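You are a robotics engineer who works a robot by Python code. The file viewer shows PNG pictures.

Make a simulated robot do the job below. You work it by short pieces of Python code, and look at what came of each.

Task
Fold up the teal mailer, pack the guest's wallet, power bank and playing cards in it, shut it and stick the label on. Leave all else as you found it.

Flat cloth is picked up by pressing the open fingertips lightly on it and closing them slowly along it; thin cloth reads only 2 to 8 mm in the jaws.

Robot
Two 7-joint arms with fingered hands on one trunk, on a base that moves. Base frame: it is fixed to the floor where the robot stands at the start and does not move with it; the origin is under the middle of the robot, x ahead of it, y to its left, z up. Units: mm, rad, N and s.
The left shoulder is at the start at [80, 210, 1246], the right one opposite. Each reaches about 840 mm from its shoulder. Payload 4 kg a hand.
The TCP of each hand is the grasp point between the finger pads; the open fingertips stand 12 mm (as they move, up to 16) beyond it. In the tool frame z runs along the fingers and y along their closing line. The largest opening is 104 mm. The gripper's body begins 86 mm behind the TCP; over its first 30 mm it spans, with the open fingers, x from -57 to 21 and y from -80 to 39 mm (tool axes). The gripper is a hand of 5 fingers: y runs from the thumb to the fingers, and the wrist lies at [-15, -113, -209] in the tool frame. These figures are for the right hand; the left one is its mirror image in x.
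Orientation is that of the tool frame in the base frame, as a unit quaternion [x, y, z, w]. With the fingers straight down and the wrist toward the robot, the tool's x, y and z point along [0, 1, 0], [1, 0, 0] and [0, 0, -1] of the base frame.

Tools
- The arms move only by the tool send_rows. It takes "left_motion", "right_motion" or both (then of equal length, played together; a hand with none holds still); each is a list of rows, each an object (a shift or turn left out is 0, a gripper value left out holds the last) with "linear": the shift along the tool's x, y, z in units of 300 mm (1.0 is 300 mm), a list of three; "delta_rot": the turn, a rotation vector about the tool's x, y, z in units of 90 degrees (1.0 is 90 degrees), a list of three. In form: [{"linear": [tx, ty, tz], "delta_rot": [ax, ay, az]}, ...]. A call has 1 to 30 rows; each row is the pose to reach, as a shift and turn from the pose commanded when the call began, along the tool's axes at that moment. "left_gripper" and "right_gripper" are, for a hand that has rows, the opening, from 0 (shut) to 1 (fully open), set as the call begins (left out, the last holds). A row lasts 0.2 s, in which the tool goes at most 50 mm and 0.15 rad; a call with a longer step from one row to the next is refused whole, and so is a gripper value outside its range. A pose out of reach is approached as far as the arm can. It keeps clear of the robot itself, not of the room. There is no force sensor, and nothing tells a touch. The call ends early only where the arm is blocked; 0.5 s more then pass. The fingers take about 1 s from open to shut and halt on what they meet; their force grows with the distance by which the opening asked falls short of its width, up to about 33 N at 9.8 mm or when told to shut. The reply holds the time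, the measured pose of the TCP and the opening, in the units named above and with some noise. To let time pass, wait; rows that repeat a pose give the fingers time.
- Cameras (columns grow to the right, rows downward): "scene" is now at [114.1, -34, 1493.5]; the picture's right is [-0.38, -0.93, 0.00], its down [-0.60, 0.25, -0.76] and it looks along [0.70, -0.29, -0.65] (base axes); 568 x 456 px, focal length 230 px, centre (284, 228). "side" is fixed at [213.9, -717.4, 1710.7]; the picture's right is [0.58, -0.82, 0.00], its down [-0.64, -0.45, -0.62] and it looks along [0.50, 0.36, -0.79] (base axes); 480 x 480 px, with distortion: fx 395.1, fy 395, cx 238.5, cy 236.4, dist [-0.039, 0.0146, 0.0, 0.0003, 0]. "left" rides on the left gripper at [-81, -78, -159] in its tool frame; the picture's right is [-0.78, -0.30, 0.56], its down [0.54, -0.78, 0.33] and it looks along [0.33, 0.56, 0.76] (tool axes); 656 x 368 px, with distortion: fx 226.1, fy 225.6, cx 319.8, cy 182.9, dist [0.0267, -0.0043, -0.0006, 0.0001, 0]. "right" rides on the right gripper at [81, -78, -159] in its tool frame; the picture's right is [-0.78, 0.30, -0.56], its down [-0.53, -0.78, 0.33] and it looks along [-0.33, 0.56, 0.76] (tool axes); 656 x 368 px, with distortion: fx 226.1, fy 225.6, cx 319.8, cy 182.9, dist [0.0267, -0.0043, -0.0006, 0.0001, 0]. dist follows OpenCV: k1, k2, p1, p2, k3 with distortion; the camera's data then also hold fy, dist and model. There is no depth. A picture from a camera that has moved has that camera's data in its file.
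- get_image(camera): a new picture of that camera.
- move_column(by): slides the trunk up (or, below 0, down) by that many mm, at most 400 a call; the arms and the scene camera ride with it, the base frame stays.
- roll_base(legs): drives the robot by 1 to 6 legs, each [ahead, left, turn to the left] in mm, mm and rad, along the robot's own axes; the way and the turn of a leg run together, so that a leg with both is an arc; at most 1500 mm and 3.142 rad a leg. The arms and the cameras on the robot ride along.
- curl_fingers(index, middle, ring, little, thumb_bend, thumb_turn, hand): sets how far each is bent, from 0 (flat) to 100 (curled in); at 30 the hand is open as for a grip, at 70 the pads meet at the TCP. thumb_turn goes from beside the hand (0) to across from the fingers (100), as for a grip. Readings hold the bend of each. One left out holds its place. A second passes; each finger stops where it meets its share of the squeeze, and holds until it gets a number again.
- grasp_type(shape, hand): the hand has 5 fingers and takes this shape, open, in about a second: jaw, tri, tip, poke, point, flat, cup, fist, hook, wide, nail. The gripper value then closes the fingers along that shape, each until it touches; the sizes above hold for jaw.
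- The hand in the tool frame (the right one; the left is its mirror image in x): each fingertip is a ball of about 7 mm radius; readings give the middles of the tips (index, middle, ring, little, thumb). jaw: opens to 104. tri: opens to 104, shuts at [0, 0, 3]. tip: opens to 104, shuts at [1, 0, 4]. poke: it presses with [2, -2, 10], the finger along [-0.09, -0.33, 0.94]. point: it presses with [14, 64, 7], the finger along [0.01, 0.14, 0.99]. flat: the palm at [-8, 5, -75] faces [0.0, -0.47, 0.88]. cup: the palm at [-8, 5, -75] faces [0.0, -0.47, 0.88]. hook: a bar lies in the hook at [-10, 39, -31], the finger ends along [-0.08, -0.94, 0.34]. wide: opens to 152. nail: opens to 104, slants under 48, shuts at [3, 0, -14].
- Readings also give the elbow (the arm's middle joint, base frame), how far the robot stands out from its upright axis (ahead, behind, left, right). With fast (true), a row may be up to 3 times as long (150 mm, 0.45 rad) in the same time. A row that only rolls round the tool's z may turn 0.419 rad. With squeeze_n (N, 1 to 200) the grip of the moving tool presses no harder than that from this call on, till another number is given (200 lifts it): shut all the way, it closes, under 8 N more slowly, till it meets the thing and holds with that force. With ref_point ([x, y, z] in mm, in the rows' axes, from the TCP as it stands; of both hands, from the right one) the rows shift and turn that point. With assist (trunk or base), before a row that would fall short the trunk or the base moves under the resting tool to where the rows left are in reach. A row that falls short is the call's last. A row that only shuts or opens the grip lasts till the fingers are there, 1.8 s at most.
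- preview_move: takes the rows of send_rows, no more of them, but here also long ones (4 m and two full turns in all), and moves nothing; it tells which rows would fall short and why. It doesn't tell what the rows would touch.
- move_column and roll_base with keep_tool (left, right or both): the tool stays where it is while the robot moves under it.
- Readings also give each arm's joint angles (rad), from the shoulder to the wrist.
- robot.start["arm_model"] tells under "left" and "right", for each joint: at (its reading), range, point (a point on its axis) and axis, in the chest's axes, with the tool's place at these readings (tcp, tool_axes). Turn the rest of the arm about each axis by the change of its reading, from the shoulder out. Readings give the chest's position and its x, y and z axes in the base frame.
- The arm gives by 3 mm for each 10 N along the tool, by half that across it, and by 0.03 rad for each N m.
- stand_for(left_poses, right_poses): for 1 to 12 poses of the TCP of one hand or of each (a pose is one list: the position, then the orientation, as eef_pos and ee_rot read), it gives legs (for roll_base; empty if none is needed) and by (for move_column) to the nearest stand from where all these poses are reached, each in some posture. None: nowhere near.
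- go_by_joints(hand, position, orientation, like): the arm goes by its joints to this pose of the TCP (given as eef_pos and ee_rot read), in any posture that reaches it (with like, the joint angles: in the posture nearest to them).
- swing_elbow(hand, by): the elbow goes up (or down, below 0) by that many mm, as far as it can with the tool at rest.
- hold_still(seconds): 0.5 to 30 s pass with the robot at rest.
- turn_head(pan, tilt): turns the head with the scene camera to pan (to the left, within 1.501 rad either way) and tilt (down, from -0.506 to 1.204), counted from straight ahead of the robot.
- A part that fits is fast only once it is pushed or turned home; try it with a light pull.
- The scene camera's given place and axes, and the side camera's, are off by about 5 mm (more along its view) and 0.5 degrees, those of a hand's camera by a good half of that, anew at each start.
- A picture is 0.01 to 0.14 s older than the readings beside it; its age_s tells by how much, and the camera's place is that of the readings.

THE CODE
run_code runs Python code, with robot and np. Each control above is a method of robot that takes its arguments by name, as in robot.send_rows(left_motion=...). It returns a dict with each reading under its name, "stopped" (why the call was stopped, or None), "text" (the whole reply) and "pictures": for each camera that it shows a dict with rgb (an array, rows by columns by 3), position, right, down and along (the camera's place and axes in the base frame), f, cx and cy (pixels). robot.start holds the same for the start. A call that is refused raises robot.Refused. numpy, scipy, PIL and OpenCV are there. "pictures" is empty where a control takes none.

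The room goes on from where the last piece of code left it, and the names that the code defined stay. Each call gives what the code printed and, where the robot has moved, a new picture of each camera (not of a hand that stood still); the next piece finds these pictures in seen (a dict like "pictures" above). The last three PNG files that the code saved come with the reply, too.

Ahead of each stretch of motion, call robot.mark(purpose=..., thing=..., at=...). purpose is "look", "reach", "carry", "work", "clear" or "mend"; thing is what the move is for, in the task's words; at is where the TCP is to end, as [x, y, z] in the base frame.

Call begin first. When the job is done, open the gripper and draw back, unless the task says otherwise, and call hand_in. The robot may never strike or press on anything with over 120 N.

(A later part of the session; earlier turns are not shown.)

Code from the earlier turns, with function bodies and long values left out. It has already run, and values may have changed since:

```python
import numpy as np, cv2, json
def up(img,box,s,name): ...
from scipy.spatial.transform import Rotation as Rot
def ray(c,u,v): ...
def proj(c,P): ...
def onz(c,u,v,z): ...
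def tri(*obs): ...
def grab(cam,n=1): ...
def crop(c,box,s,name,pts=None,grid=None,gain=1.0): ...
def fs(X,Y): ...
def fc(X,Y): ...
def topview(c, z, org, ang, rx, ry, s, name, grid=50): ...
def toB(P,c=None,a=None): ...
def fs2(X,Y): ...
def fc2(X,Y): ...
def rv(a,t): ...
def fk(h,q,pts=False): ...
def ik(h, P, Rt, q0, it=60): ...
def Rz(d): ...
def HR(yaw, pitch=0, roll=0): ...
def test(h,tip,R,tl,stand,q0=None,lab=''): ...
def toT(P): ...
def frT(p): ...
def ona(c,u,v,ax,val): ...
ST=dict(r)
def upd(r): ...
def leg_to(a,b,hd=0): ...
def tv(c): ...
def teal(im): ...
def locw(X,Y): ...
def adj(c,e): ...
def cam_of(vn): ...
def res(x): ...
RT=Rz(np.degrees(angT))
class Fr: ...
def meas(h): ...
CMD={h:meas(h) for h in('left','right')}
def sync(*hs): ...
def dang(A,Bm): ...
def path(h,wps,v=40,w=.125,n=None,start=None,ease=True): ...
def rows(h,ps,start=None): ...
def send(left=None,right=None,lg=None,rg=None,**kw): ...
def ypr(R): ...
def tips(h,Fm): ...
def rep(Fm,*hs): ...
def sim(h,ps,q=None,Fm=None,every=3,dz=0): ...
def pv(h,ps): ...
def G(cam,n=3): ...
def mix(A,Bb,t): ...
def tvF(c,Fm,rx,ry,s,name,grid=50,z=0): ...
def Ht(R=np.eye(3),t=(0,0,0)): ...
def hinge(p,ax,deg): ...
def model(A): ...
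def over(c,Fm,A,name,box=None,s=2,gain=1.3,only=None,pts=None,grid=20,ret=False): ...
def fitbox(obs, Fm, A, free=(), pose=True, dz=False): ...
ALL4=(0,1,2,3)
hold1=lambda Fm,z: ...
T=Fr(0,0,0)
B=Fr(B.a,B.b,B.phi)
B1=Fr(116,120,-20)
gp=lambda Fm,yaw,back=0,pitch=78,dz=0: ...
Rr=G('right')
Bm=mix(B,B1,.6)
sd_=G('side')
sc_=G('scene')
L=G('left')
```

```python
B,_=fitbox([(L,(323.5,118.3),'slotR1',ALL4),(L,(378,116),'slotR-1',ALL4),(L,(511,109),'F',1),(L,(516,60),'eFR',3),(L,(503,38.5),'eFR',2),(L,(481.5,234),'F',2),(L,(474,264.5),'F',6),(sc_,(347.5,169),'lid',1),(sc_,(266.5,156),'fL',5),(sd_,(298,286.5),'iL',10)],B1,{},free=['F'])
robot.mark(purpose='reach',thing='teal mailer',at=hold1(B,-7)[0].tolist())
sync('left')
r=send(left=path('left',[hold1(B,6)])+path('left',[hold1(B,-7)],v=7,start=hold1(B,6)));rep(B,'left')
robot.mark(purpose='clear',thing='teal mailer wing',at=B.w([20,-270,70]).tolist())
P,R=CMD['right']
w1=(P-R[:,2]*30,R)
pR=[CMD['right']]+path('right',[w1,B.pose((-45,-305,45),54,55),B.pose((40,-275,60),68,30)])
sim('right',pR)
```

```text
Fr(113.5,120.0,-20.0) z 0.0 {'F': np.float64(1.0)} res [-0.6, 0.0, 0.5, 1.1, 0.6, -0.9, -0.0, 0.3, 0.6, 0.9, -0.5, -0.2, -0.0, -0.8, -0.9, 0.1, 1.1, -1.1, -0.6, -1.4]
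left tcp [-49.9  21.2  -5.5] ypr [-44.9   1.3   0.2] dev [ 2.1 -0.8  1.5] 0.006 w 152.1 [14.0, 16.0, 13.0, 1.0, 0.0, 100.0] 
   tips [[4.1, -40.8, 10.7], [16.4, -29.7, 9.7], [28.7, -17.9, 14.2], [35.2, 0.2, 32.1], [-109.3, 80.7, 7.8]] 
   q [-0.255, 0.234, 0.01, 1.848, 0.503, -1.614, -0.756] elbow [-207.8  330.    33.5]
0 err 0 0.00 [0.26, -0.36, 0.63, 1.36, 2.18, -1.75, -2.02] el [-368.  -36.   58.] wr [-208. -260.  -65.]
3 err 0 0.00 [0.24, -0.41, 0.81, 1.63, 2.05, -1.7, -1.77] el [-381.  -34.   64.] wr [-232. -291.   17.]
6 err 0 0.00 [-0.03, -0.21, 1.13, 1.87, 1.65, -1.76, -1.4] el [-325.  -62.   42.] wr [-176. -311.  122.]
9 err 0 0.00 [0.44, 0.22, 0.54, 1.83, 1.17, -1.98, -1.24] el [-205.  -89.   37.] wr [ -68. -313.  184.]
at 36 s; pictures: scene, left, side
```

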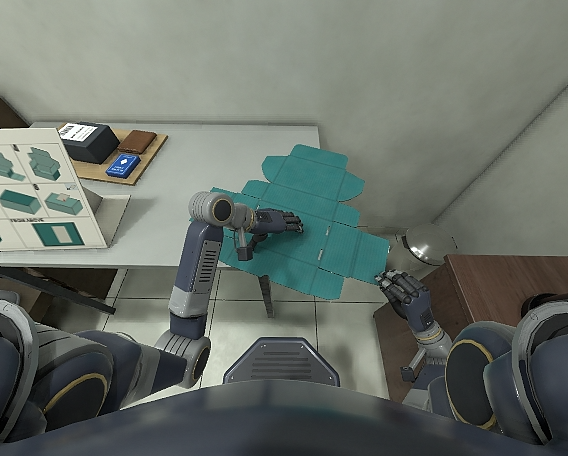

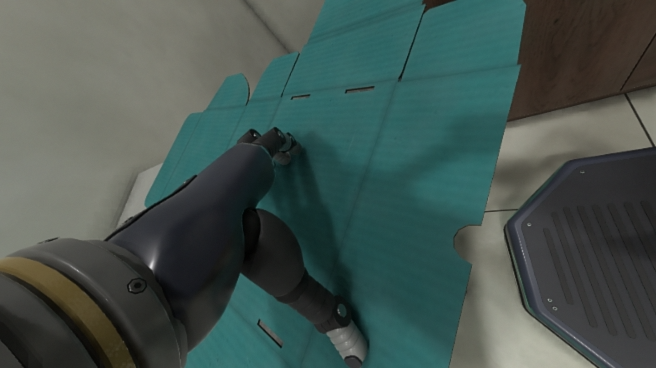

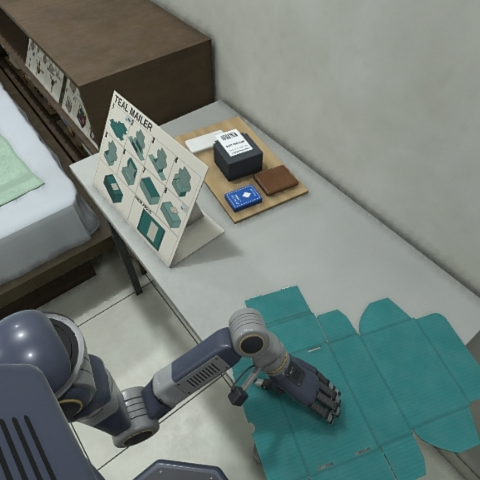

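```python
w1=(P+RT@np.array([-42,0,0]),R)
pR=[CMD['right']]*2+path('right',[w1,B.pose((-85,-285,50),52,55),B.pose((40,-255,70),68,25)])
sim('right',pR,every=2)
r=send(right=pR,rg=0.3,squeeze_n=200)
r=upd(robot.curl_fingers(index=0,middle=98,ring=96,little=95,thumb_bend=99,thumb_turn=59,hand='right'))
rep(B,'right');print(ST['right_fingertips'])
```

```text
0 err 0 0.00 [0.26, -0.36, 0.63, 1.36, 2.18, -1.75, -2.02] el [-368.  -36.   58.] wr [-208. -260.  -65.]
2 err 0 0.00 [0.28, -0.41, 0.66, 1.37, 2.2, -1.81, -2.03] el [-381.  -30.   65.] wr [-237. -260.  -65.]
4 err 0 0.00 [0.31, -0.54, 0.68, 1.63, 2.14, -1.69, -1.9] el [-412.  -17.   84.] wr [-258. -261.   -1.]
6 err 0 0.00 [0.27, -0.61, 0.77, 1.94, 1.98, -1.54, -1.66] el [-429.  -18.   96.] wr [-251. -260.   89.]
8 err 0 0.00 [-0.03, -0.41, 1.0, 2.05, 1.7, -1.58, -1.35] el [-385.  -67.   63.] wr [-187. -275.  150.]
10 err 0 0.00 [0.21, 0.18, 0.74, 1.96, 1.14, -1.98, -1.17] el [-214.  -72.   36.] wr [ -81. -284.  202.]
11 err 0 0.00 [0.32, 0.25, 0.56, 1.91, 1.07, -1.98, -1.15] el [-197.  -86.   39.] wr [ -53. -285.  212.]
right tcp [  37.1 -254.7   73. ] ypr [67.8 24.6 -0. ] dev [-2.9  0.3  3. ] 0.007 w 39.0 [12.0, 87.0, 85.0, 84.0, 100.0, 73.0] 
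   tips [[54.6, -185.3, 118.3], [34.3, -286.5, 92.1], [47.0, -291.8, 90.4], [57.8, -294.0, 94.4], [21.9, -228.1, 119.1]] 
   q [-1.274, -0.548, 1.803, 1.939, 1.522, -1.419, -0.974] elbow [-314.4 -219.2   74.8]
[[10.0, 83.3, -11.7], [-9.4, -19.8, -30.1], [-23.2, -20.6, -28.6], [-34.0, -17.1, -31.4], [24.1, 36.4, -34.0]]
at 41 s; pictures: scene, right, side
```

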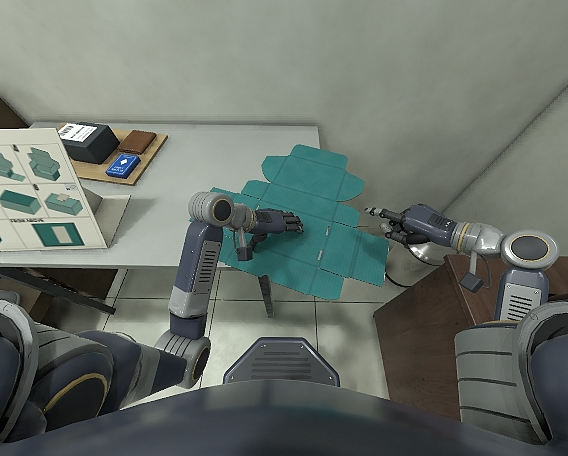

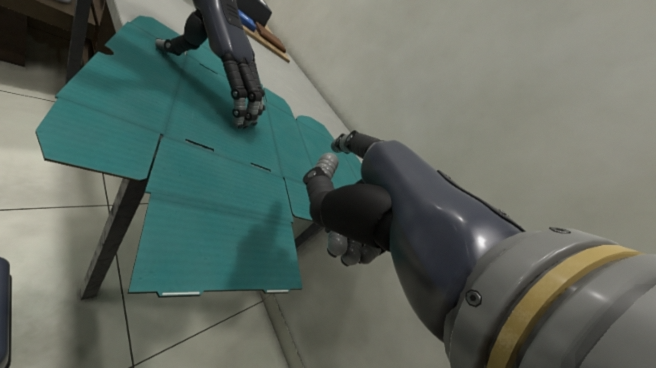

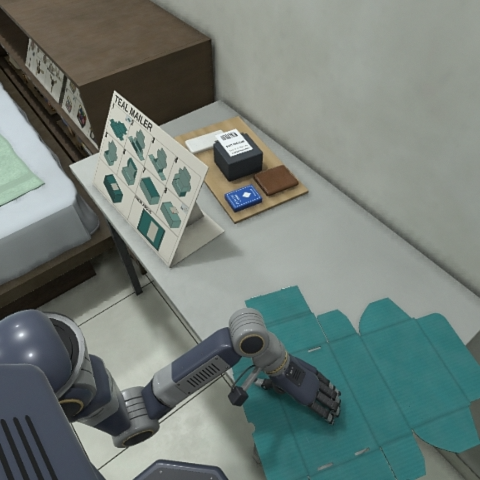

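```python
import re
def settle(h):
    t=robot.preview_move(**{h+'_motion':[{'linear':[0,0,0]}]})['text']
    W=np.array(json.loads(re.search(r'(\[\[.*\]\])',t).group(1)));P,R=meas(h);return (W-P)@R
print(settle('right'))
Rr=G('right');sc_=G('scene')
over(Rr,B,{},'a.png',box=(20,0,460,320),s=3)
over(sc_,B,None,'b.png',box=(340,170,500,290),s=8)
```

```text
[[ 10.8  84.1 -11.8]
 [ -8.3 -20.2 -29.8]
 [-22.2 -20.9 -29. ]
 [-33.2 -16.8 -31.6]
 [ 25.   35.4 -34. ]]
at 41 s; pictures: scene, side, a.png, b.png
```

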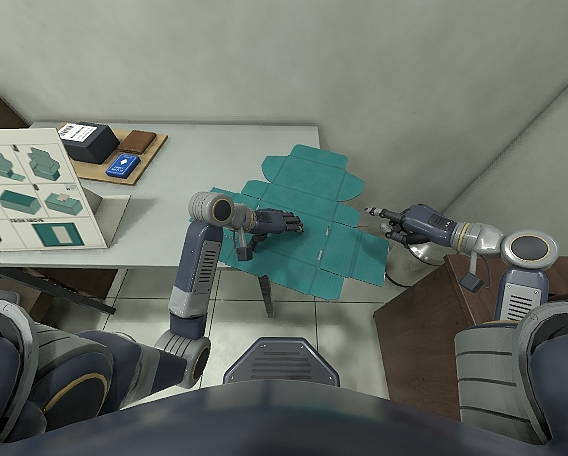

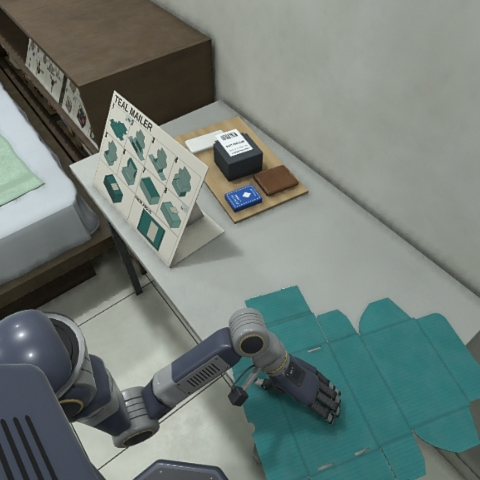

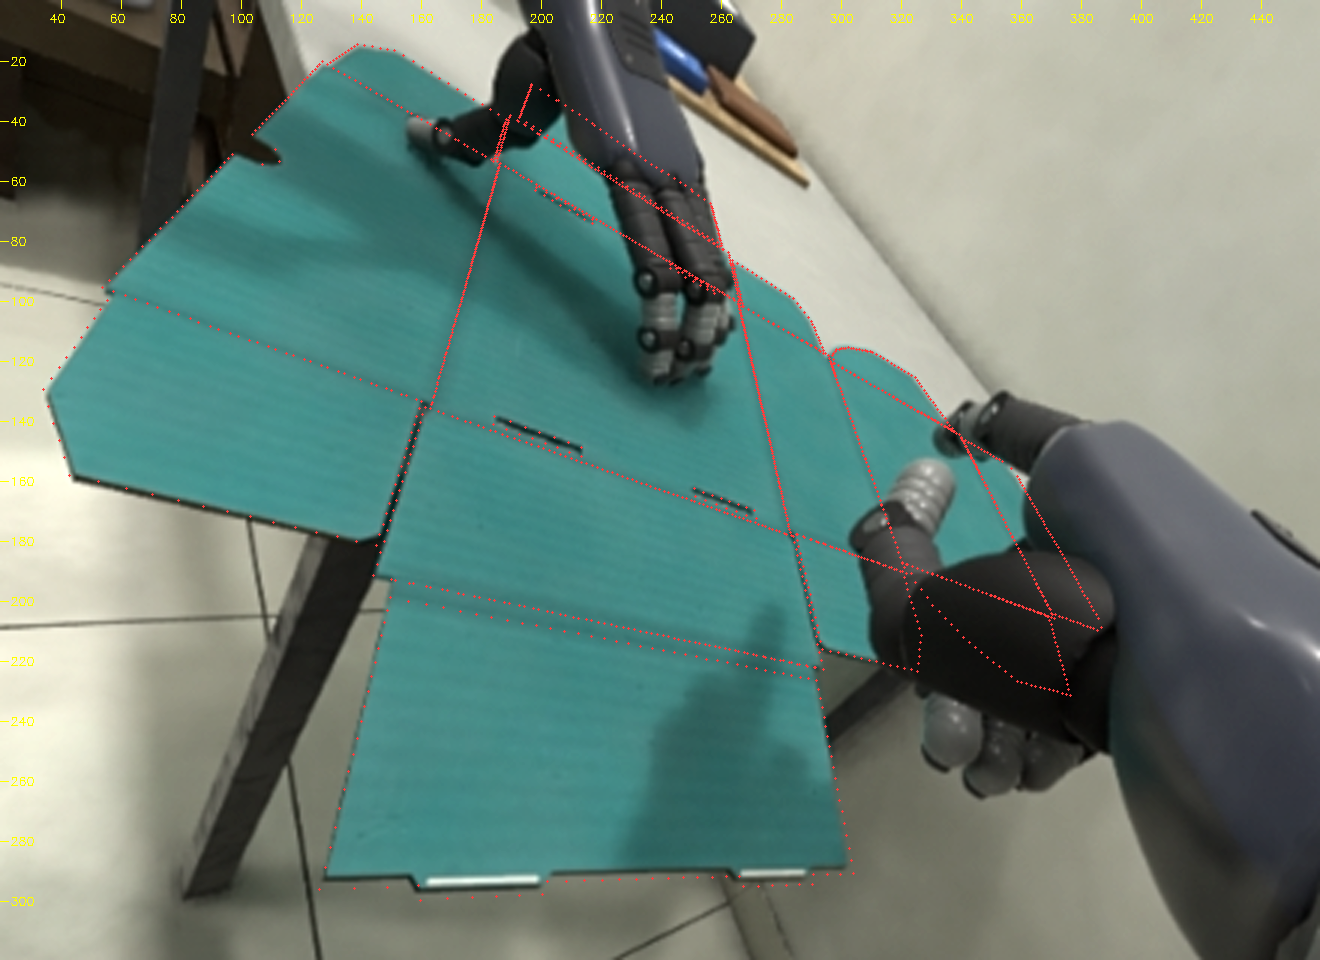

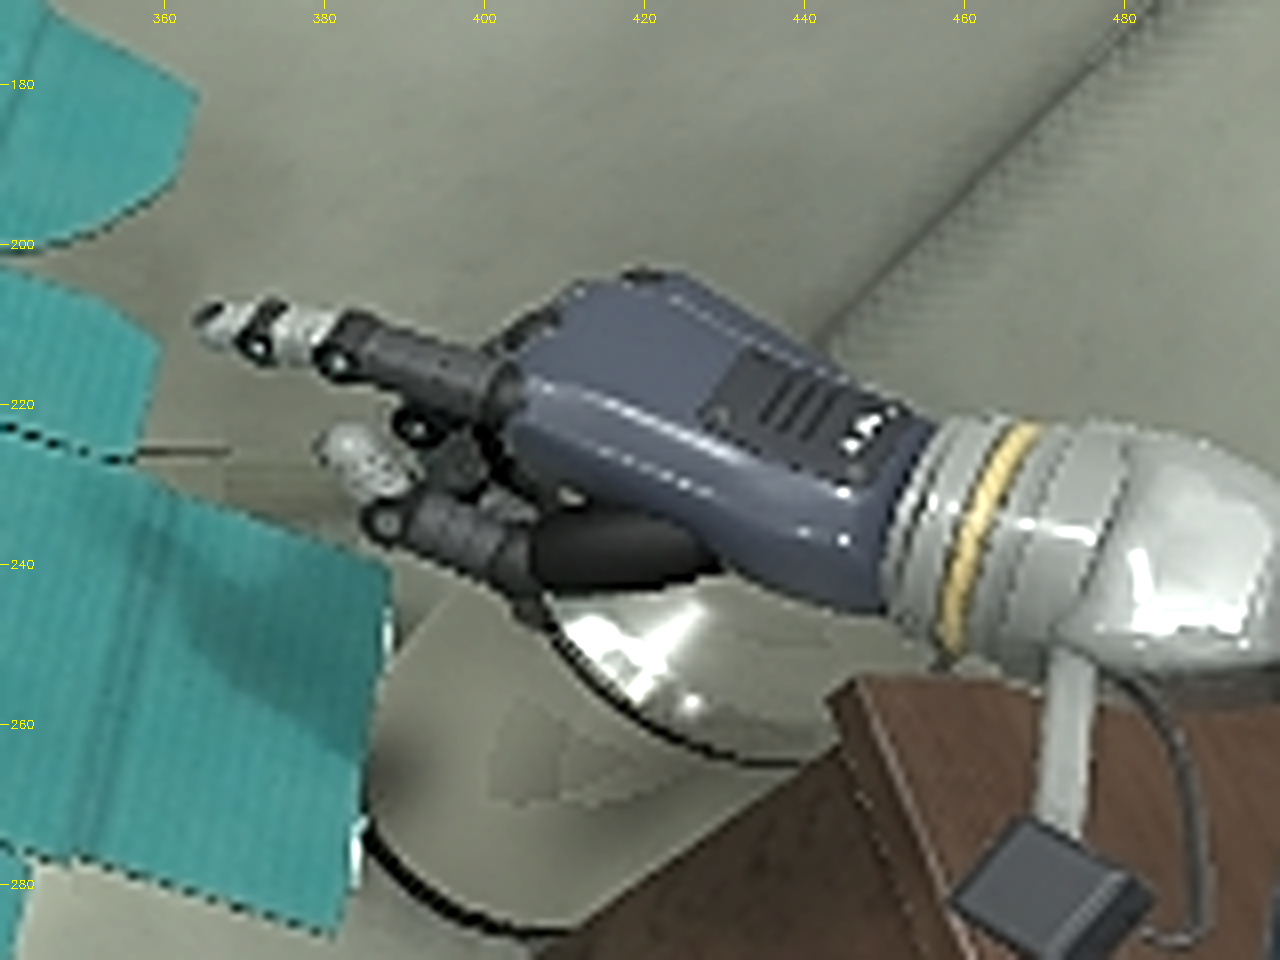

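```python
sync('right')
robot.mark(purpose='reach',thing='teal mailer back wall',at=B.pose((137,-102,-18),86,40,0,(10,84,-12))[0].tolist())
IT=np.array([10,84,-12.])
pR=path('right',[B.pose((140,-222,45),80,30,0,IT)])
sim('right',pR,every=2)
r=send(right=pR);rep(B,'right');print(ST['right_fingertips'])
```

```text
0 err 0 0.00 [-1.35, -0.58, 1.84, 1.83, 1.56, -1.4, -1.04] el [-307. -230.   79.] wr [ -41. -297.  202.]
2 err 0 0.00 [-1.59, -0.68, 1.94, 1.46, 1.73, -1.39, -1.33] el [-268. -262.   96.] wr [  14. -347.  153.]
4 err 0 0.00 [-1.79, -0.77, 2.02, 1.13, 1.85, -1.43, -1.55] el [-227. -280.  112.] wr [  56. -382.  117.]
right tcp [ 139.1 -290.   -11.1] ypr [80.3 30.2  0.1] dev [ 0.8 -0.6 -3.7] 0.007 w 48.1 [0.0, 98.0, 96.0, 92.0, 100.0, 80.0] 
   tips [[139.6, -219.0, 59.2], [142.8, -327.5, 30.7], [156.6, -333.1, 30.2], [165.6, -335.8, 26.4], [115.5, -271.7, 35.7]] 
   q [-1.773, -0.782, 1.979, 1.131, 1.88, -1.419, -1.562] elbow [-227.5 -283.5  114.4]
[[11.5, 96.0, -25.5], [-9.9, -10.4, -54.4], [-24.5, -13.3, -55.6], [-33.8, -16.2, -52.9], [26.4, 35.7, -33.4]]
at 42 s; pictures: scene, right, side
```

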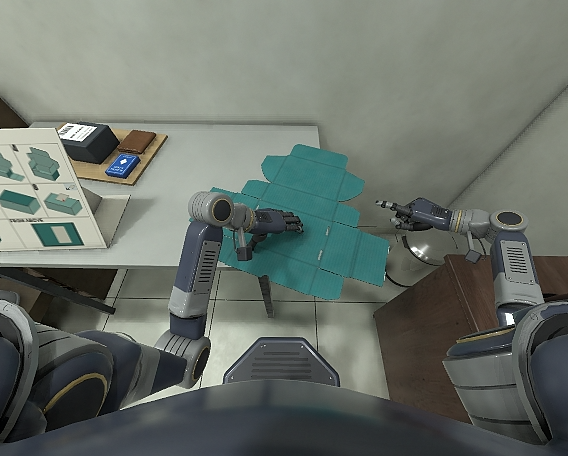

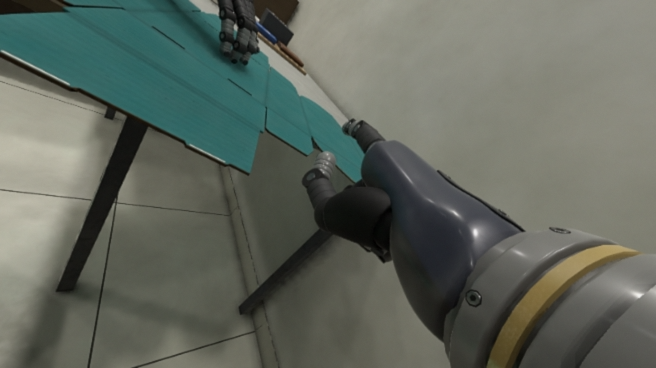

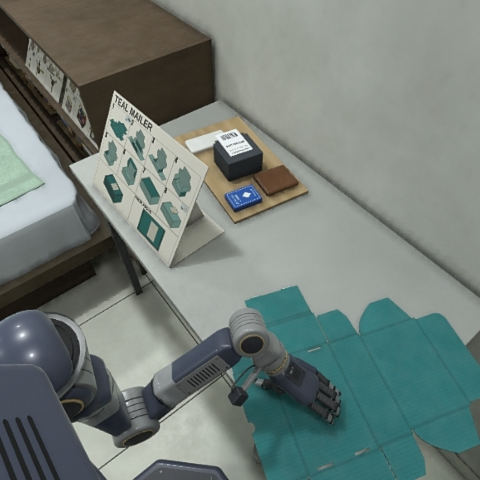

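```python
sync('right')
IT=np.array([11.5,96,-25.5])
def backpose(th,rho=60,v=-101,off=10):
    t=np.radians(th);p=(76.5+rho*np.cos(t)+off*np.sin(t),v,-1+rho*np.sin(t)-off*np.cos(t))
    return B.pose(p,np.interp(th,[0,80,110],[86,88,88]),np.interp(th,[0,70,110,130],[30,30,16,12]),-np.interp(th,[0,20,90],[0,0,28]),IT)
pin_=path('right',[B.pose((139,-204,10),84,28,0,IT),B.pose((138,-185,-19),86,29,0,IT),B.pose((137,-101,-19),86,30,0,IT)],v=28)
psw=path('right',[backpose(t) for t in range(0,111,10)],v=14,w=.08,start=pin_[-1])
sim('right',pin_+psw,every=2);pv('right',pin_+psw)
```

```text
0 err 0 0.00 [-1.81, -0.79, 1.98, 1.06, 1.88, -1.42, -1.62] el [-220. -283.  116.] wr [  63. -383.  101.]
2 err 7 0.02 [-1.84, -0.93, 1.57, 0.95, 2.25, -1.24, -1.83] el [-207. -316.  155.] wr [  74. -368.   61.]
3 err 19 0.06 [-1.84, -0.81, 1.72, 0.94, 2.05, -1.28, -1.79] el [-214. -291.  125.] wr [  67. -361.   43.]
4 err 24 0.08 [-1.84, -0.8, 1.7, 0.97, 2.05, -1.23, -1.77] el [-214. -289.  122.] wr [  69. -345.   40.]
5 err 30 0.09 [-1.84, -0.78, 1.66, 1.02, 2.05, -1.16, -1.73] el [-215. -286.  120.] wr [  71. -324.   37.]
6 err 37 0.11 [-1.84, -0.75, 1.64, 1.08, 2.0, -1.1, -1.68] el [-217. -279.  112.] wr [  72. -300.   35.]
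7 err 39 0.10 [-1.84, -0.74, 1.62, 1.11, 2.0, -1.06, -1.67] el [-218. -277.  111.] wr [  73. -285.   34.]
8 err 37 0.10 [-1.84, -0.75, 1.62, 1.13, 2.0, -1.07, -1.65] el [-217. -279.  113.] wr [  75. -286.   41.]
9 err 37 0.11 [-1.84, -0.77, 1.63, 1.15, 2.0, -1.07, -1.61] el [-216. -284.  117.] wr [  78. -289.   54.]
10 err 34 0.10 [-1.84, -0.79, 1.63, 1.18, 2.0, -1.07, -1.61] el [-215. -288.  121.] wr [  81. -288.   66.]
11 err 29 0.09 [-1.84, -0.79, 1.66, 1.21, 1.98, -1.06, -1.65] el [-215. -288.  121.] wr [  83. -287.   79.]
12 err 21 0.06 [-1.84, -0.79, 1.69, 1.25, 1.96, -1.06, -1.69] el [-215. -287.  120.] wr [  84. -282.   91.]
13 err 5 0.01 [-1.84, -0.88, 1.57, 1.3, 2.12, -0.97, -1.81] el [-210. -306.  143.] wr [  86. -271.  104.]
14 err 0 0.00 [-1.82, -0.88, 1.57, 1.35, 2.1, -0.95, -1.85] el [-215. -307.  142.] wr [  82. -267.  112.]
16 err 0 0.00 [-1.7, -0.93, 1.48, 1.56, 1.95, -0.81, -1.75] el [-240. -320.  155.] wr [  51. -248.  143.]
18 err 0 0.00 [-1.63, -1.04, 1.36, 1.76, 1.78, -0.67, -1.51] el [-255. -340.  185.] wr [  22. -225.  171.]
19 err 0 0.00 [-1.62, -1.07, 1.33, 1.8, 1.73, -0.64, -1.44] el [-257. -345.  194.] wr [  16. -219.  176.]
right hand would fall short: row 3, 4, 5, 6, 7, 8, 9, 10, 11, 12, 13 (row 3: joint 1 at its end (1 is at the shoulder); short by 5.0 mm and 0.017 rad; another posture of the arm reaches the last pose; with assist the robot looks for a place from which the rows are in reach)
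right fingertips at the last pose, as now bent (base frame): [[501.0, -843.0, 904.0], [448.0, -941.0, 913.0], [455.0, -952.0, 921.0], [462.0, -960.0, 922.0], [456.0, -885.0, 890.0]]
at 42 s; pictures: scene, side
```

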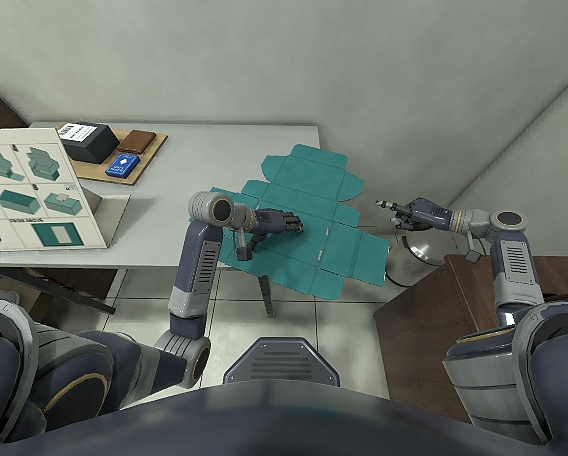

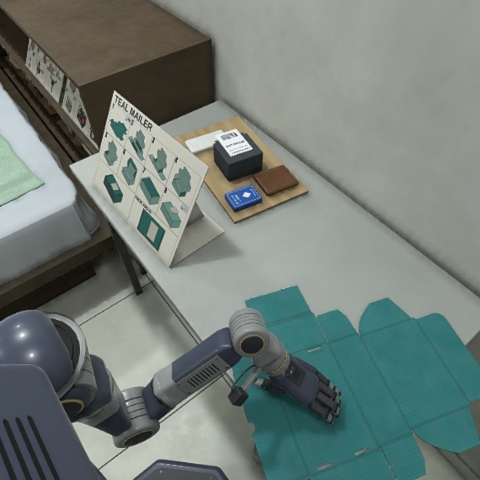

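```python
def chest(): return np.array(ST['chest position']),np.array(ST['chest axes']).T
def ikw(h,pose,q0):
    C,A=chest();return ik(h,A.T@(pose[0]-C),A.T@pose[1],q0,200)
def jline(h,q0,q1,Fm,tl=(0,0,0),n=9):
    C,A=chest()
    for t in np.linspace(0,1,n):
        p,R,J,_=fk(h,np.array(q0)*(1-t)+np.array(q1)*t,True);W=T.l(J@A.T+C)
        print('  t%.2f tip'%t,Fm.l(A@(p+R@np.array(tl))+C).round(),'tcp',Fm.l(A@p+C).round(),'wr',W[5].round(),'el',W[3].round())
qn=np.array(ST['right_joint angles'])
for tgt,like in [(B.pose((140,-222,60),80,30,0,IT),[.6,.5,.4,1.1,1.1,-1.9,-1.6]),(B.pose((60,-200,150),70,35,0,IT),[.3,.2,.6,1.9,1.1,-1.9,-1.3]),(B.pose((0,-200,200),60,40,0,IT),[.0,.1,.6,2.1,1.1,-1.6,-1.0])]:
    q,e,er,J=ikw('right',tgt,like);print(np.round(q,2).tolist(),e);jline('right',qn,q,B,IT)
```

```text
[0.6, 0.57, 0.33, 1.11, 1.0, -1.94, -1.64] 0.012011626592337302
  t0.00 tip [ 138. -217.   62.] tcp [ 138. -288.   -8.] wr [  56. -382.  115.] el [-228. -283.  115.]
  t0.12 tip [  66. -242.  -30.] tcp [  46. -312.  -98.] wr [ -24. -377.   28.] el [-288. -245.   86.]
  t0.25 tip [   0. -220.  -79.] tcp [ -32. -285. -148.] wr [ -78. -338.  -38.] el [-320. -191.   63.]
  t0.38 tip [ -36. -172.  -89.] tcp [ -73. -229. -162.] wr [ -94. -284.  -77.] el [-323. -133.   46.]
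  t0.50 tip [ -33. -123.  -70.] tcp [ -69. -172. -149.] wr [ -71. -240.  -88.] el [-297.  -86.   36.]
  t0.62 tip [ -0. -96. -34.] tcp [ -28. -141. -119.] wr [ -24. -227.  -69.] el [-252.  -61.   33.]
  t0.75 tip [  49. -101.    5.] tcp [  33. -148.  -82.] wr [  26. -252.  -26.] el [-200.  -65.   38.]
  t0.88 tip [ 100. -144.   37.] tcp [  95. -200.  -45.] wr [  57. -310.   38.] el [-155.  -98.   50.]
  t1.00 tip [ 140. -222.   60.] tcp [ 139. -293.  -10.] wr [  55. -386.  114.] el [-130. -154.   70.]
[0.4, 0.26, 0.58, 1.78, 1.24, -1.98, -1.23] 0.08615039807046254
  t0.00 tip [ 138. -217.   62.] tcp [ 138. -288.   -8.] wr [  56. -382.  115.] el [-228. -283.  115.]
  t0.12 tip [  75. -236.    9.] tcp [  60. -306.  -61.] wr [ -10. -377.   64.] el [-284. -255.   92.]
  t0.25 tip [  20. -226.  -16.] tcp [  -4. -292.  -87.] wr [ -58. -351.   27.] el [-321. -212.   73.]
  t0.38 tip [ -14. -199.  -15.] tcp [ -43. -260.  -89.] wr [ -82. -317.    8.] el [-336. -163.   57.]
  t0.50 tip [ -23. -170.    6.] tcp [ -53. -225.  -72.] wr [ -84. -286.    9.] el [-330. -117.   45.]
  t0.62 tip [ -13. -151.   41.] tcp [ -40. -202.  -41.] wr [ -71. -270.   29.] el [-305.  -82.   37.]
  t0.75 tip [  10. -149.   80.] tcp [ -11. -200.   -4.] wr [ -55. -273.   68.] el [-269.  -64.   33.]
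  t0.88 tip [  36. -166.  118.] tcp [  22. -221.   36.] wr [ -48. -291.  119.] el [-229.  -67.   34.]
  t1.00 tip [  60. -200.  150.] tcp [  49. -264.   74.] wr [ -57. -317.  180.] el [-194.  -91.   39.]
[0.22, -0.06, 0.84, 2.15, 1.5, -1.81, -1.06] 0.07168230374288309
  t0.00 tip [ 138. -217.   62.] tcp [ 138. -288.   -8.] wr [  56. -382.  115.] el [-228. -283.  115.]
  t0.12 tip [  88. -237.   38.] tcp [  78. -307.  -33.] wr [  -3. -381.   92.] el [-280. -265.   99.]
  t0.25 tip [  44. -238.   30.] tcp [  26. -305.  -42.] wr [ -50. -365.   76.] el [-320. -234.   85.]
  t0.38 tip [  12. -227.   37.] tcp [ -12. -290.  -36.] wr [ -84. -342.   72.] el [-346. -195.   72.]
  t0.50 tip [  -7. -212.   59.] tcp [ -34. -270.  -18.] wr [-105. -318.   79.] el [-356. -153.   61.]
  t0.62 tip [ -14. -198.   90.] tcp [ -40. -252.   10.] wr [-118. -297.   98.] el [-352. -115.   52.]
  t0.75 tip [ -12. -191.  126.] tcp [ -36. -243.   44.] wr [-126. -283.  127.] el [-336.  -84.   44.]
  t0.88 tip [  -6. -192.  165.] tcp [ -27. -244.   82.] wr [-136. -274.  164.] el [-311.  -64.   39.]
  t1.00 tip [  -0. -200.  200.] tcp [ -19. -255.  119.] wr [-152. -267.  206.] el [-282.  -57.   35.]
at 42 s; pictures: none, as the robot has not moved
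```

```python
H1=B.pose((45,-190,235),62,38,0,IT)
pH=path('right',[H1]);q1=sim('right',pH,every=10)
for tgt,like in [(H1,[.2,.3,.5,2.1,1.1,-1.9,-1.0]),(B.pose((80,-190,190),65,40,0,IT),[.3,.35,.4,1.9,1.1,-1.9,-1.2])]:
    q,e,er,J=ikw('right',tgt,like);print(np.round(q,2).tolist(),e);jline('right',q1,q,B,IT,7)
```

```text
0 err 0 0.00 [-1.71, -0.76, 1.97, 1.22, 1.86, -1.41, -1.5] el [-242. -279.  110.] wr [  42. -376.  125.]
6 err 0 0.00 [-1.16, -0.53, 1.86, 2.09, 1.7, -1.34, -0.86] el [-328. -206.   72.] wr [ -98. -280.  251.]
[0.33, 0.26, 0.67, 2.09, 1.33, -1.94, -0.9] 0.11798756777058363
  t0.00 tip [  45. -190.  235.] tcp [  27. -248.  156.] wr [ -98. -280.  251.] el [-328. -206.   72.]
  t0.17 tip [  33. -192.  202.] tcp [   5. -246.  122.] wr [-113. -274.  218.] el [-339. -158.   56.]
  t0.33 tip [  24. -184.  189.] tcp [  -8. -234.  109.] wr [-119. -265.  197.] el [-329. -113.   45.]
  t0.50 tip [  23. -175.  193.] tcp [ -10. -222.  111.] wr [-116. -257.  191.] el [-303.  -80.   37.]
  t0.67 tip [  27. -171.  207.] tcp [  -1. -218.  123.] wr [-108. -257.  199.] el [-267.  -63.   33.]
  t0.83 tip [  36. -175.  223.] tcp [  13. -226.  140.] wr [-100. -265.  220.] el [-226.  -65.   34.]
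  t1.00 tip [  45. -190.  235.] tcp [  27. -248.  156.] wr [ -98. -279.  251.] el [-190.  -86.   40.]
[0.37, 0.25, 0.55, 1.85, 1.31, -1.84, -1.12] 0.0009150143325074695
  t0.00 tip [  45. -190.  235.] tcp [  27. -248.  156.] wr [ -98. -280.  251.] el [-328. -206.   72.]
  t0.17 tip [  41. -197.  191.] tcp [  12. -251.  112.] wr [-110. -280.  207.] el [-340. -158.   57.]
  t0.33 tip [  38. -191.  167.] tcp [   4. -240.   87.] wr [-112. -273.  175.] el [-331. -113.   45.]
  t0.50 tip [  41. -181.  162.] tcp [   8. -226.   79.] wr [-103. -267.  157.] el [-306.  -80.   37.]
  t0.67 tip [  51. -174.  169.] tcp [  22. -219.   84.] wr [ -86. -268.  156.] el [-271.  -64.   34.]
  t0.83 tip [  65. -176.  181.] tcp [  44. -224.   96.] wr [ -68. -279.  169.] el [-231.  -66.   34.]
  t1.00 tip [  80. -190.  190.] tcp [  66. -247.  109.] wr [ -55. -301.  196.] el [-197.  -88.   38.]
at 42 s; pictures: none, as the robot has not moved
```

```python
robot.mark(purpose='reach',thing='teal mailer back wall',at=pin_[-1][0].tolist())
r=send(right=pH)
tg=B.pose((85,-192,185),66,40,0,IT);q,e,er,J=ikw('right',tg,[.3,.35,.4,1.9,1.1,-1.9,-1.2])
r=upd(robot.go_by_joints(hand='right',position=tg[0].tolist(),orientation=Rot.from_matrix(tg[1]).as_quat().tolist(),like=q.tolist()));print(r['stopped'])
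sync('right');rep(B);print(ST['right_fingertips'])
pin_=path('right',[B.pose((136,-208,70),80,34,0,IT),B.pose((139,-204,10),84,30,0,IT),B.pose((138,-185,-19),86,30,0,IT),B.pose((137,-101,-19),86,30,0,IT)],v=32)
psw=path('right',[backpose(t) for t in range(0,111,10)],v=14,w=.08,start=pin_[-1])
sim('right',pin_+psw,every=3);pv('right',pin_+psw)
```

```text
None
left tcp [-49.9  21.6  -5.2] ypr [-44.9   1.3   0.2] dev [ 2.1 -0.4  1.8] 0.006 w 151.4 [14.0, 16.0, 13.0, 0.0, 0.0, 100.0] 
   tips [[4.1, -40.5, 11.0], [16.3, -29.4, 10.0], [28.7, -17.5, 14.5], [35.4, -0.0, 33.2], [-110.1, 80.7, 8.1]] 
   q [-0.255, 0.232, 0.01, 1.852, 0.503, -1.616, -0.756] elbow [-208.   329.7   35.5]
right tcp [  72.5 -248.4  103.1] ypr [66.2 39.8  0. ] dev [0. 0. 0.] 0.000 w 48.1 [0.0, 98.0, 96.0, 95.0, 100.0, 80.0] 
   tips [[85.2, -191.3, 184.2], [65.0, -290.8, 138.7], [76.4, -300.2, 137.3], [85.5, -306.3, 138.4], [50.8, -232.2, 151.6]] 
   q [0.365, 0.271, 0.567, 1.81, 1.293, -1.855, -1.15] elbow [-192.3  -89.7   41.4]
[[11.5, 96.0, -25.5], [-10.3, -9.3, -54.1], [-24.5, -13.3, -55.6], [-35.3, -14.0, -57.6], [26.4, 35.7, -33.4]]
0 err 0 0.00 [0.38, 0.32, 0.55, 1.71, 1.25, -1.88, -1.21] el [-178.  -98.   44.] wr [ -30. -321.  181.]
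3 err 0 0.00 [0.49, 0.51, 0.46, 1.23, 1.06, -1.94, -1.56] el [-134. -132.   64.] wr [  42. -369.  120.]
6 err 0 0.00 [0.55, 0.6, 0.36, 0.84, 0.9, -1.85, -1.87] el [-119. -153.   76.] wr [  84. -373.   49.]
9 err 0 0.00 [0.36, 0.53, 0.36, 0.89, 0.95, -1.7, -1.81] el [-124. -119.   66.] wr [ 115. -299.   35.]
12 err 0 0.00 [0.31, 0.52, 0.36, 0.98, 0.97, -1.7, -1.73] el [-125. -112.   65.] wr [ 122. -283.   57.]
15 err 0 0.00 [0.28, 0.47, 0.36, 1.19, 1.02, -1.71, -1.77] el [-140. -104.   57.] wr [ 104. -276.   95.]
18 err 0 0.00 [0.24, 0.35, 0.36, 1.45, 1.05, -1.68, -1.83] el [-169.  -92.   46.] wr [  68. -258.  129.]
21 err 0 0.00 [0.2, 0.22, 0.34, 1.75, 0.94, -1.64, -1.73] el [-207.  -82.   37.] wr [  22. -224.  171.]
22 err 0 0.00 [0.2, 0.21, 0.33, 1.79, 0.92, -1.64, -1.71] el [-212.  -81.   36.] wr [  16. -219.  176.]
every row is in reach
right fingertips at the last pose, as now bent (base frame): [[500.0, -845.0, 901.0], [448.0, -942.0, 911.0], [455.0, -954.0, 918.0], [461.0, -960.0, 925.0], [456.0, -887.0, 888.0]]
at 48 s; pictures: scene, right, side
```

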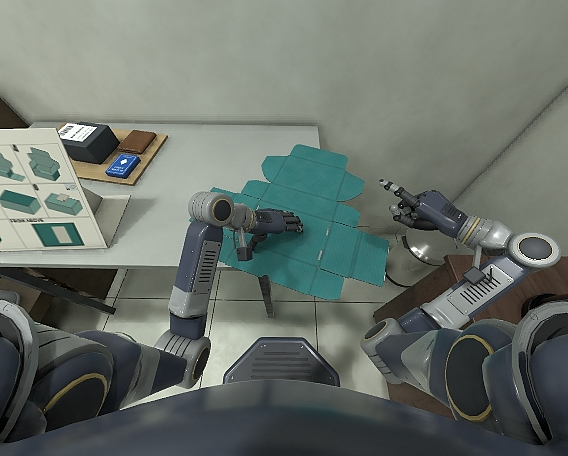

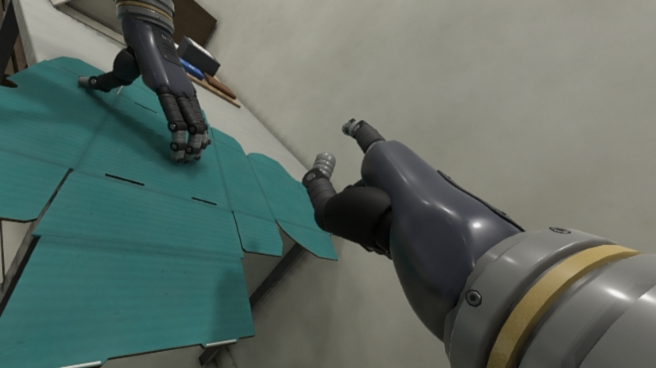

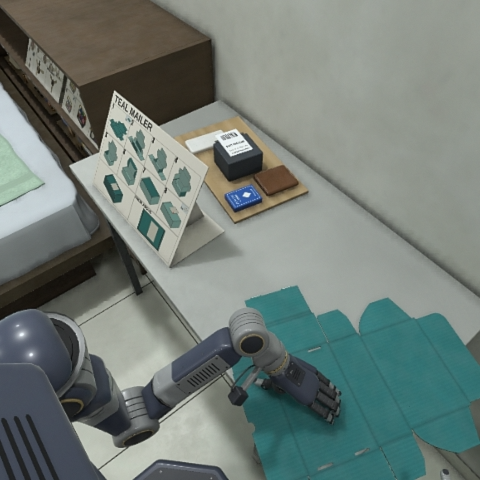

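```python
r=send(right=pin_);rep(B,'right')
robot.mark(purpose='work',thing='teal mailer back wall',at=backpose(110)[0].tolist())
r=send(right=path('right',[backpose(t) for t in range(0,41,10)],v=14,w=.08));rep(B)
def look(A,Fm=None,cams=('scene','right','left'),boxes={}):
    global Rr,L,sc_,sd_
    Fm=Fm or B;d={}
    for i,k in enumerate(cams):
        d[k]=G(k);bx,s={'scene':((170,90,430,330),4),'side':((200,200,480,480),3.5),'left':(None,2),'right':(None,2)}[k]
        if k in boxes: bx,s=boxes[k]
        over(d[k],Fm,A,'abc'[i]+'.png',box=bx,s=s)
    Rr=d.get('right',Rr);L=d.get('left',L);sc_=d.get('scene',sc_);sd_=d.get('side',sd_)
look({'B':40},cams=('scene','side','left'))
```

```text
right tcp [ 143.1 -173.   -89. ] ypr [86.1 30.1  0.1] dev [-0.4 -1.   0.1] 0.003 w 49.0 [0.0, 98.0, 96.0, 95.0, 100.0, 80.0] 
   tips [[135.9, -101.9, -19.6], [151.1, -208.8, -46.9], [164.9, -214.0, -47.6], [175.6, -216.3, -46.2], [117.8, -157.1, -42.2]] 
   q [0.328, 0.511, 0.342, 0.929, 0.983, -1.669, -1.784] elbow [-130.5 -112.3   61.5]
left tcp [-49.1  20.3  -0. ] ypr [-45.1   3.4   0.5] dev [ 2.9 -1.7  7. ] 0.041 w 152.0 [14.0, 15.0, 13.0, 0.0, 0.0, 100.0] 
   tips [[4.1, -41.6, 19.2], [17.0, -32.0, 20.6], [28.6, -18.7, 22.9], [34.8, -0.8, 41.4], [-107.9, 79.1, 10.4]] 
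   q [-0.248, 0.22, 0.019, 1.871, 0.531, -1.6, -0.77] elbow [-213.3  331.3   36.5]
right tcp [ 148.4 -173.3  -39.8] ypr [86.5 29.8 -7.6] dev [ 2.1 -1.  -1.9] 0.012 w 49.7 [0.0, 98.0, 96.0, 95.0, 100.0, 80.0] 
   tips [[126.9, -100.3, 30.9], [150.9, -208.5, 3.5], [164.8, -213.6, 4.7], [175.2, -215.8, 7.5], [117.0, -157.1, 3.0]] 
   q [0.298, 0.478, 0.342, 1.147, 1.016, -1.705, -1.74] elbow [-137.1 -107.8   58.1]
at 52 s; pictures: scene, right, left, side, a.png, b.png, c.png
```

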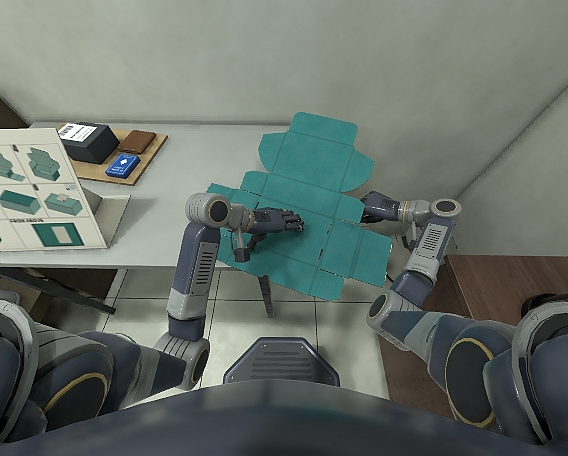

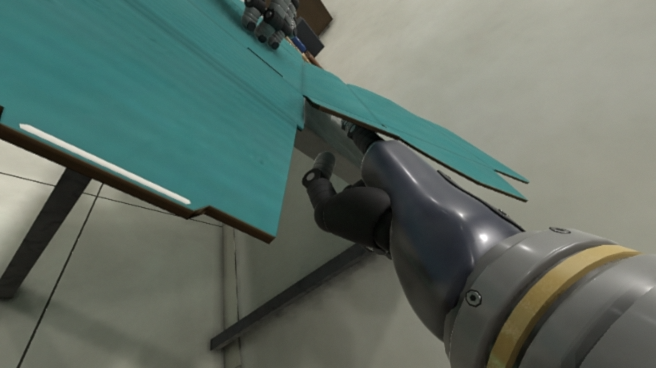

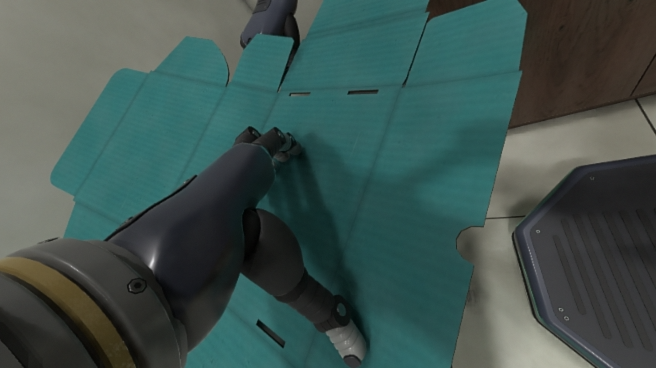

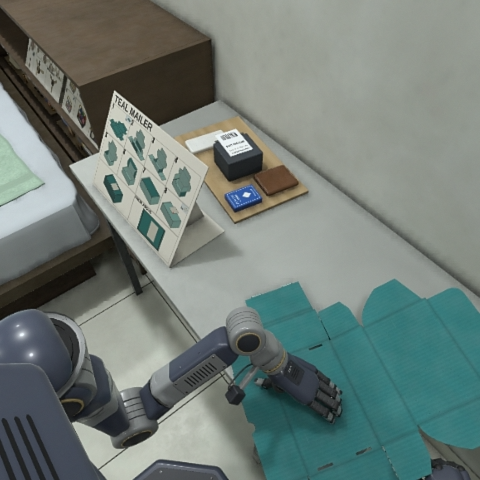

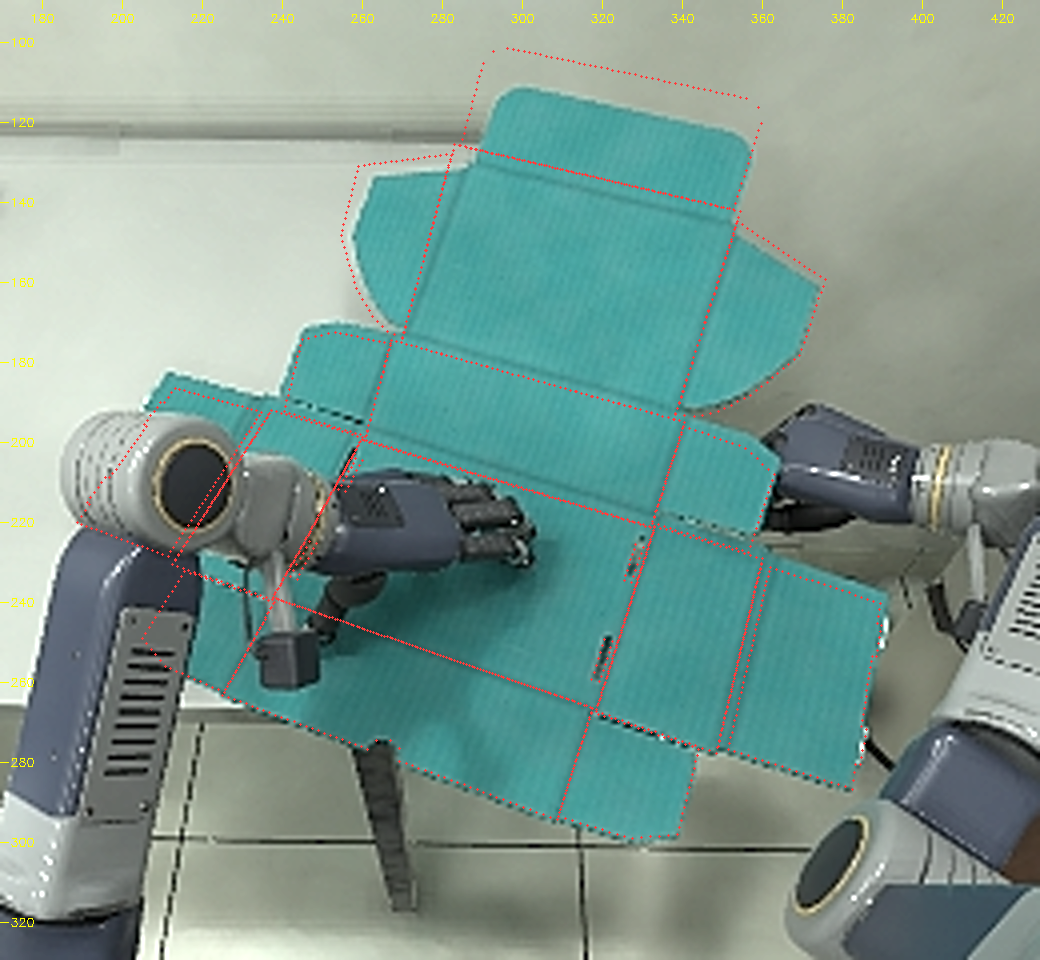

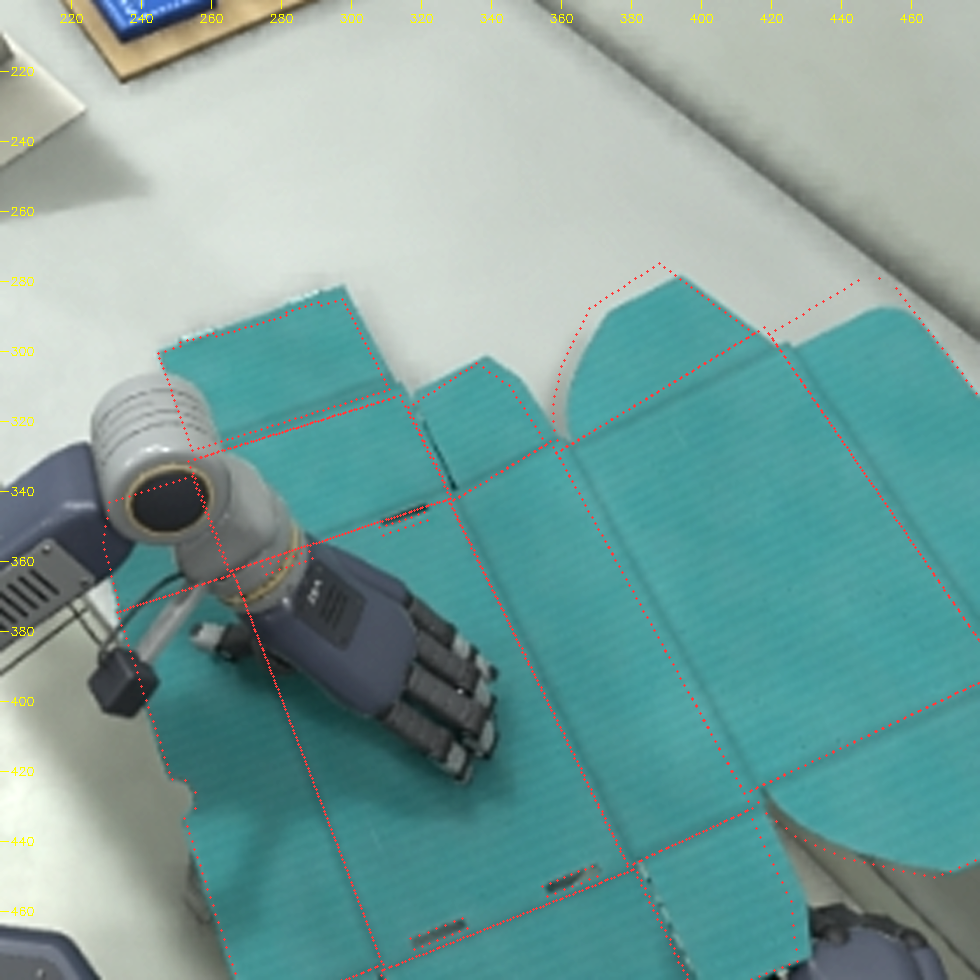

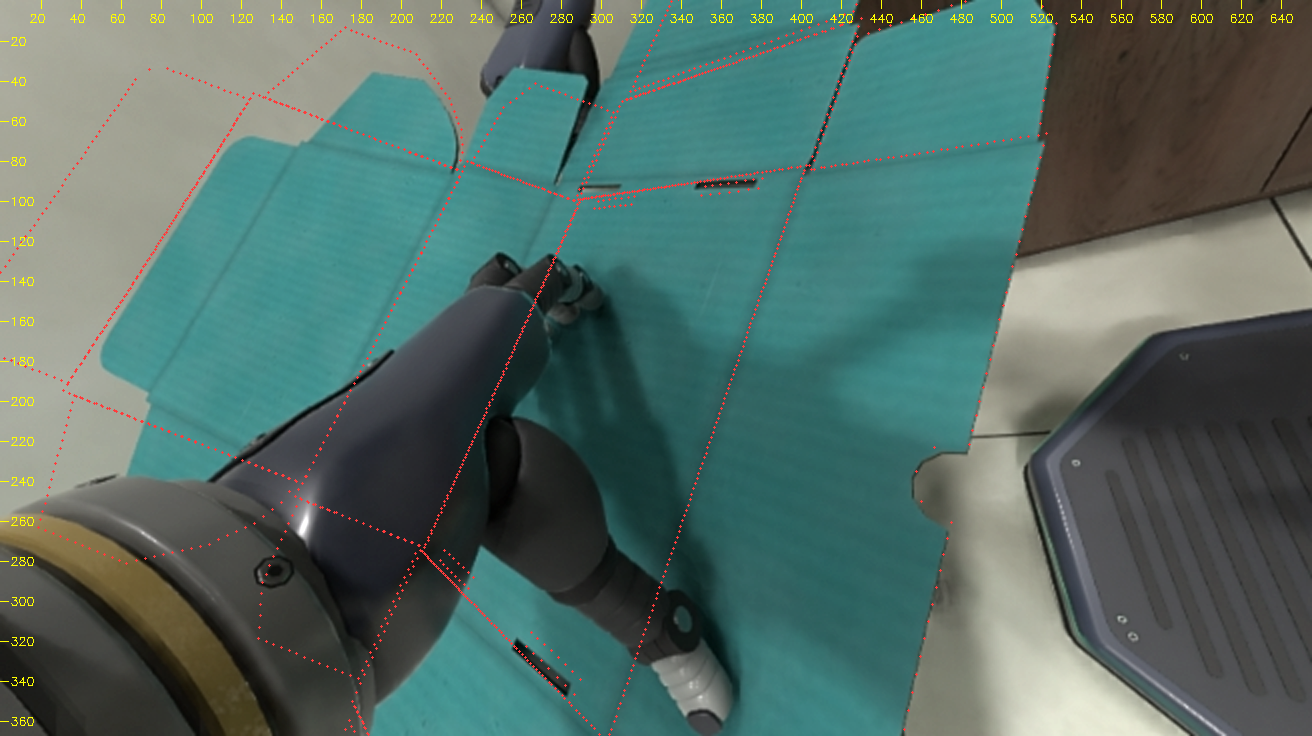

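```python
def tilt_about(pose,tl,deg,axis=0):
    P,R=pose;e=np.zeros(3);e[axis]=1;R2=R@rv(e,np.radians(deg));tl=np.array(tl,float);return (P+R@tl-R2@tl,R2)
TH=np.array([0,-85,-15.])
hl=tilt_about(CMD['left'],TH,4.0)
print(B.l(hl[0]+hl[1]@np.array([11,83,-13.5])),B.l(CMD['left'][0]+CMD['left'][1]@np.array([11,83,-13.5])))
hl0=CMD['left']
r=send(left=path('left',[hl],n=4),right=path('right',[backpose(t) for t in (45,50)],n=4));rep(B)
look({'B':50},cams=('right','left'))
```

```text
[ 14.1 -28.5  -3.6] [ 14.3 -28.7   8.1]
left tcp [-48.6  21.3  -7.2] ypr [-45.1  -0.3   0.6] dev [ 4.2 -1.5  5.7] 0.047 w 151.9 [14.0, 15.0, 13.0, 0.0, 0.0, 100.0] 
   tips [[5.5, -41.2, 7.9], [19.2, -31.6, 6.2], [30.1, -18.6, 10.3], [37.1, -1.6, 29.4], [-106.8, 79.5, 8.5]] 
   q [-0.262, 0.248, -0.002, 1.841, 0.476, -1.628, -0.745] elbow [-205.6  328.1   36.8]
right tcp [ 146.7 -174.4  -27.4] ypr [ 86.7  30.  -11.9] dev [ 1.6 -1.8  0.2] 0.010 w 45.7 [1.0, 98.0, 96.0, 95.0, 100.0, 80.0] 
   tips [[118.0, -102.3, 36.8], [146.0, -209.5, 16.0], [159.8, -214.5, 18.3], [170.0, -216.7, 21.9], [112.1, -158.1, 12.9]] 
   q [0.29, 0.45, 0.342, 1.227, 1.037, -1.702, -1.763] elbow [-144.3 -100.2   55.8]
at 54 s; pictures: scene, right, left, side, a.png, b.png
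```

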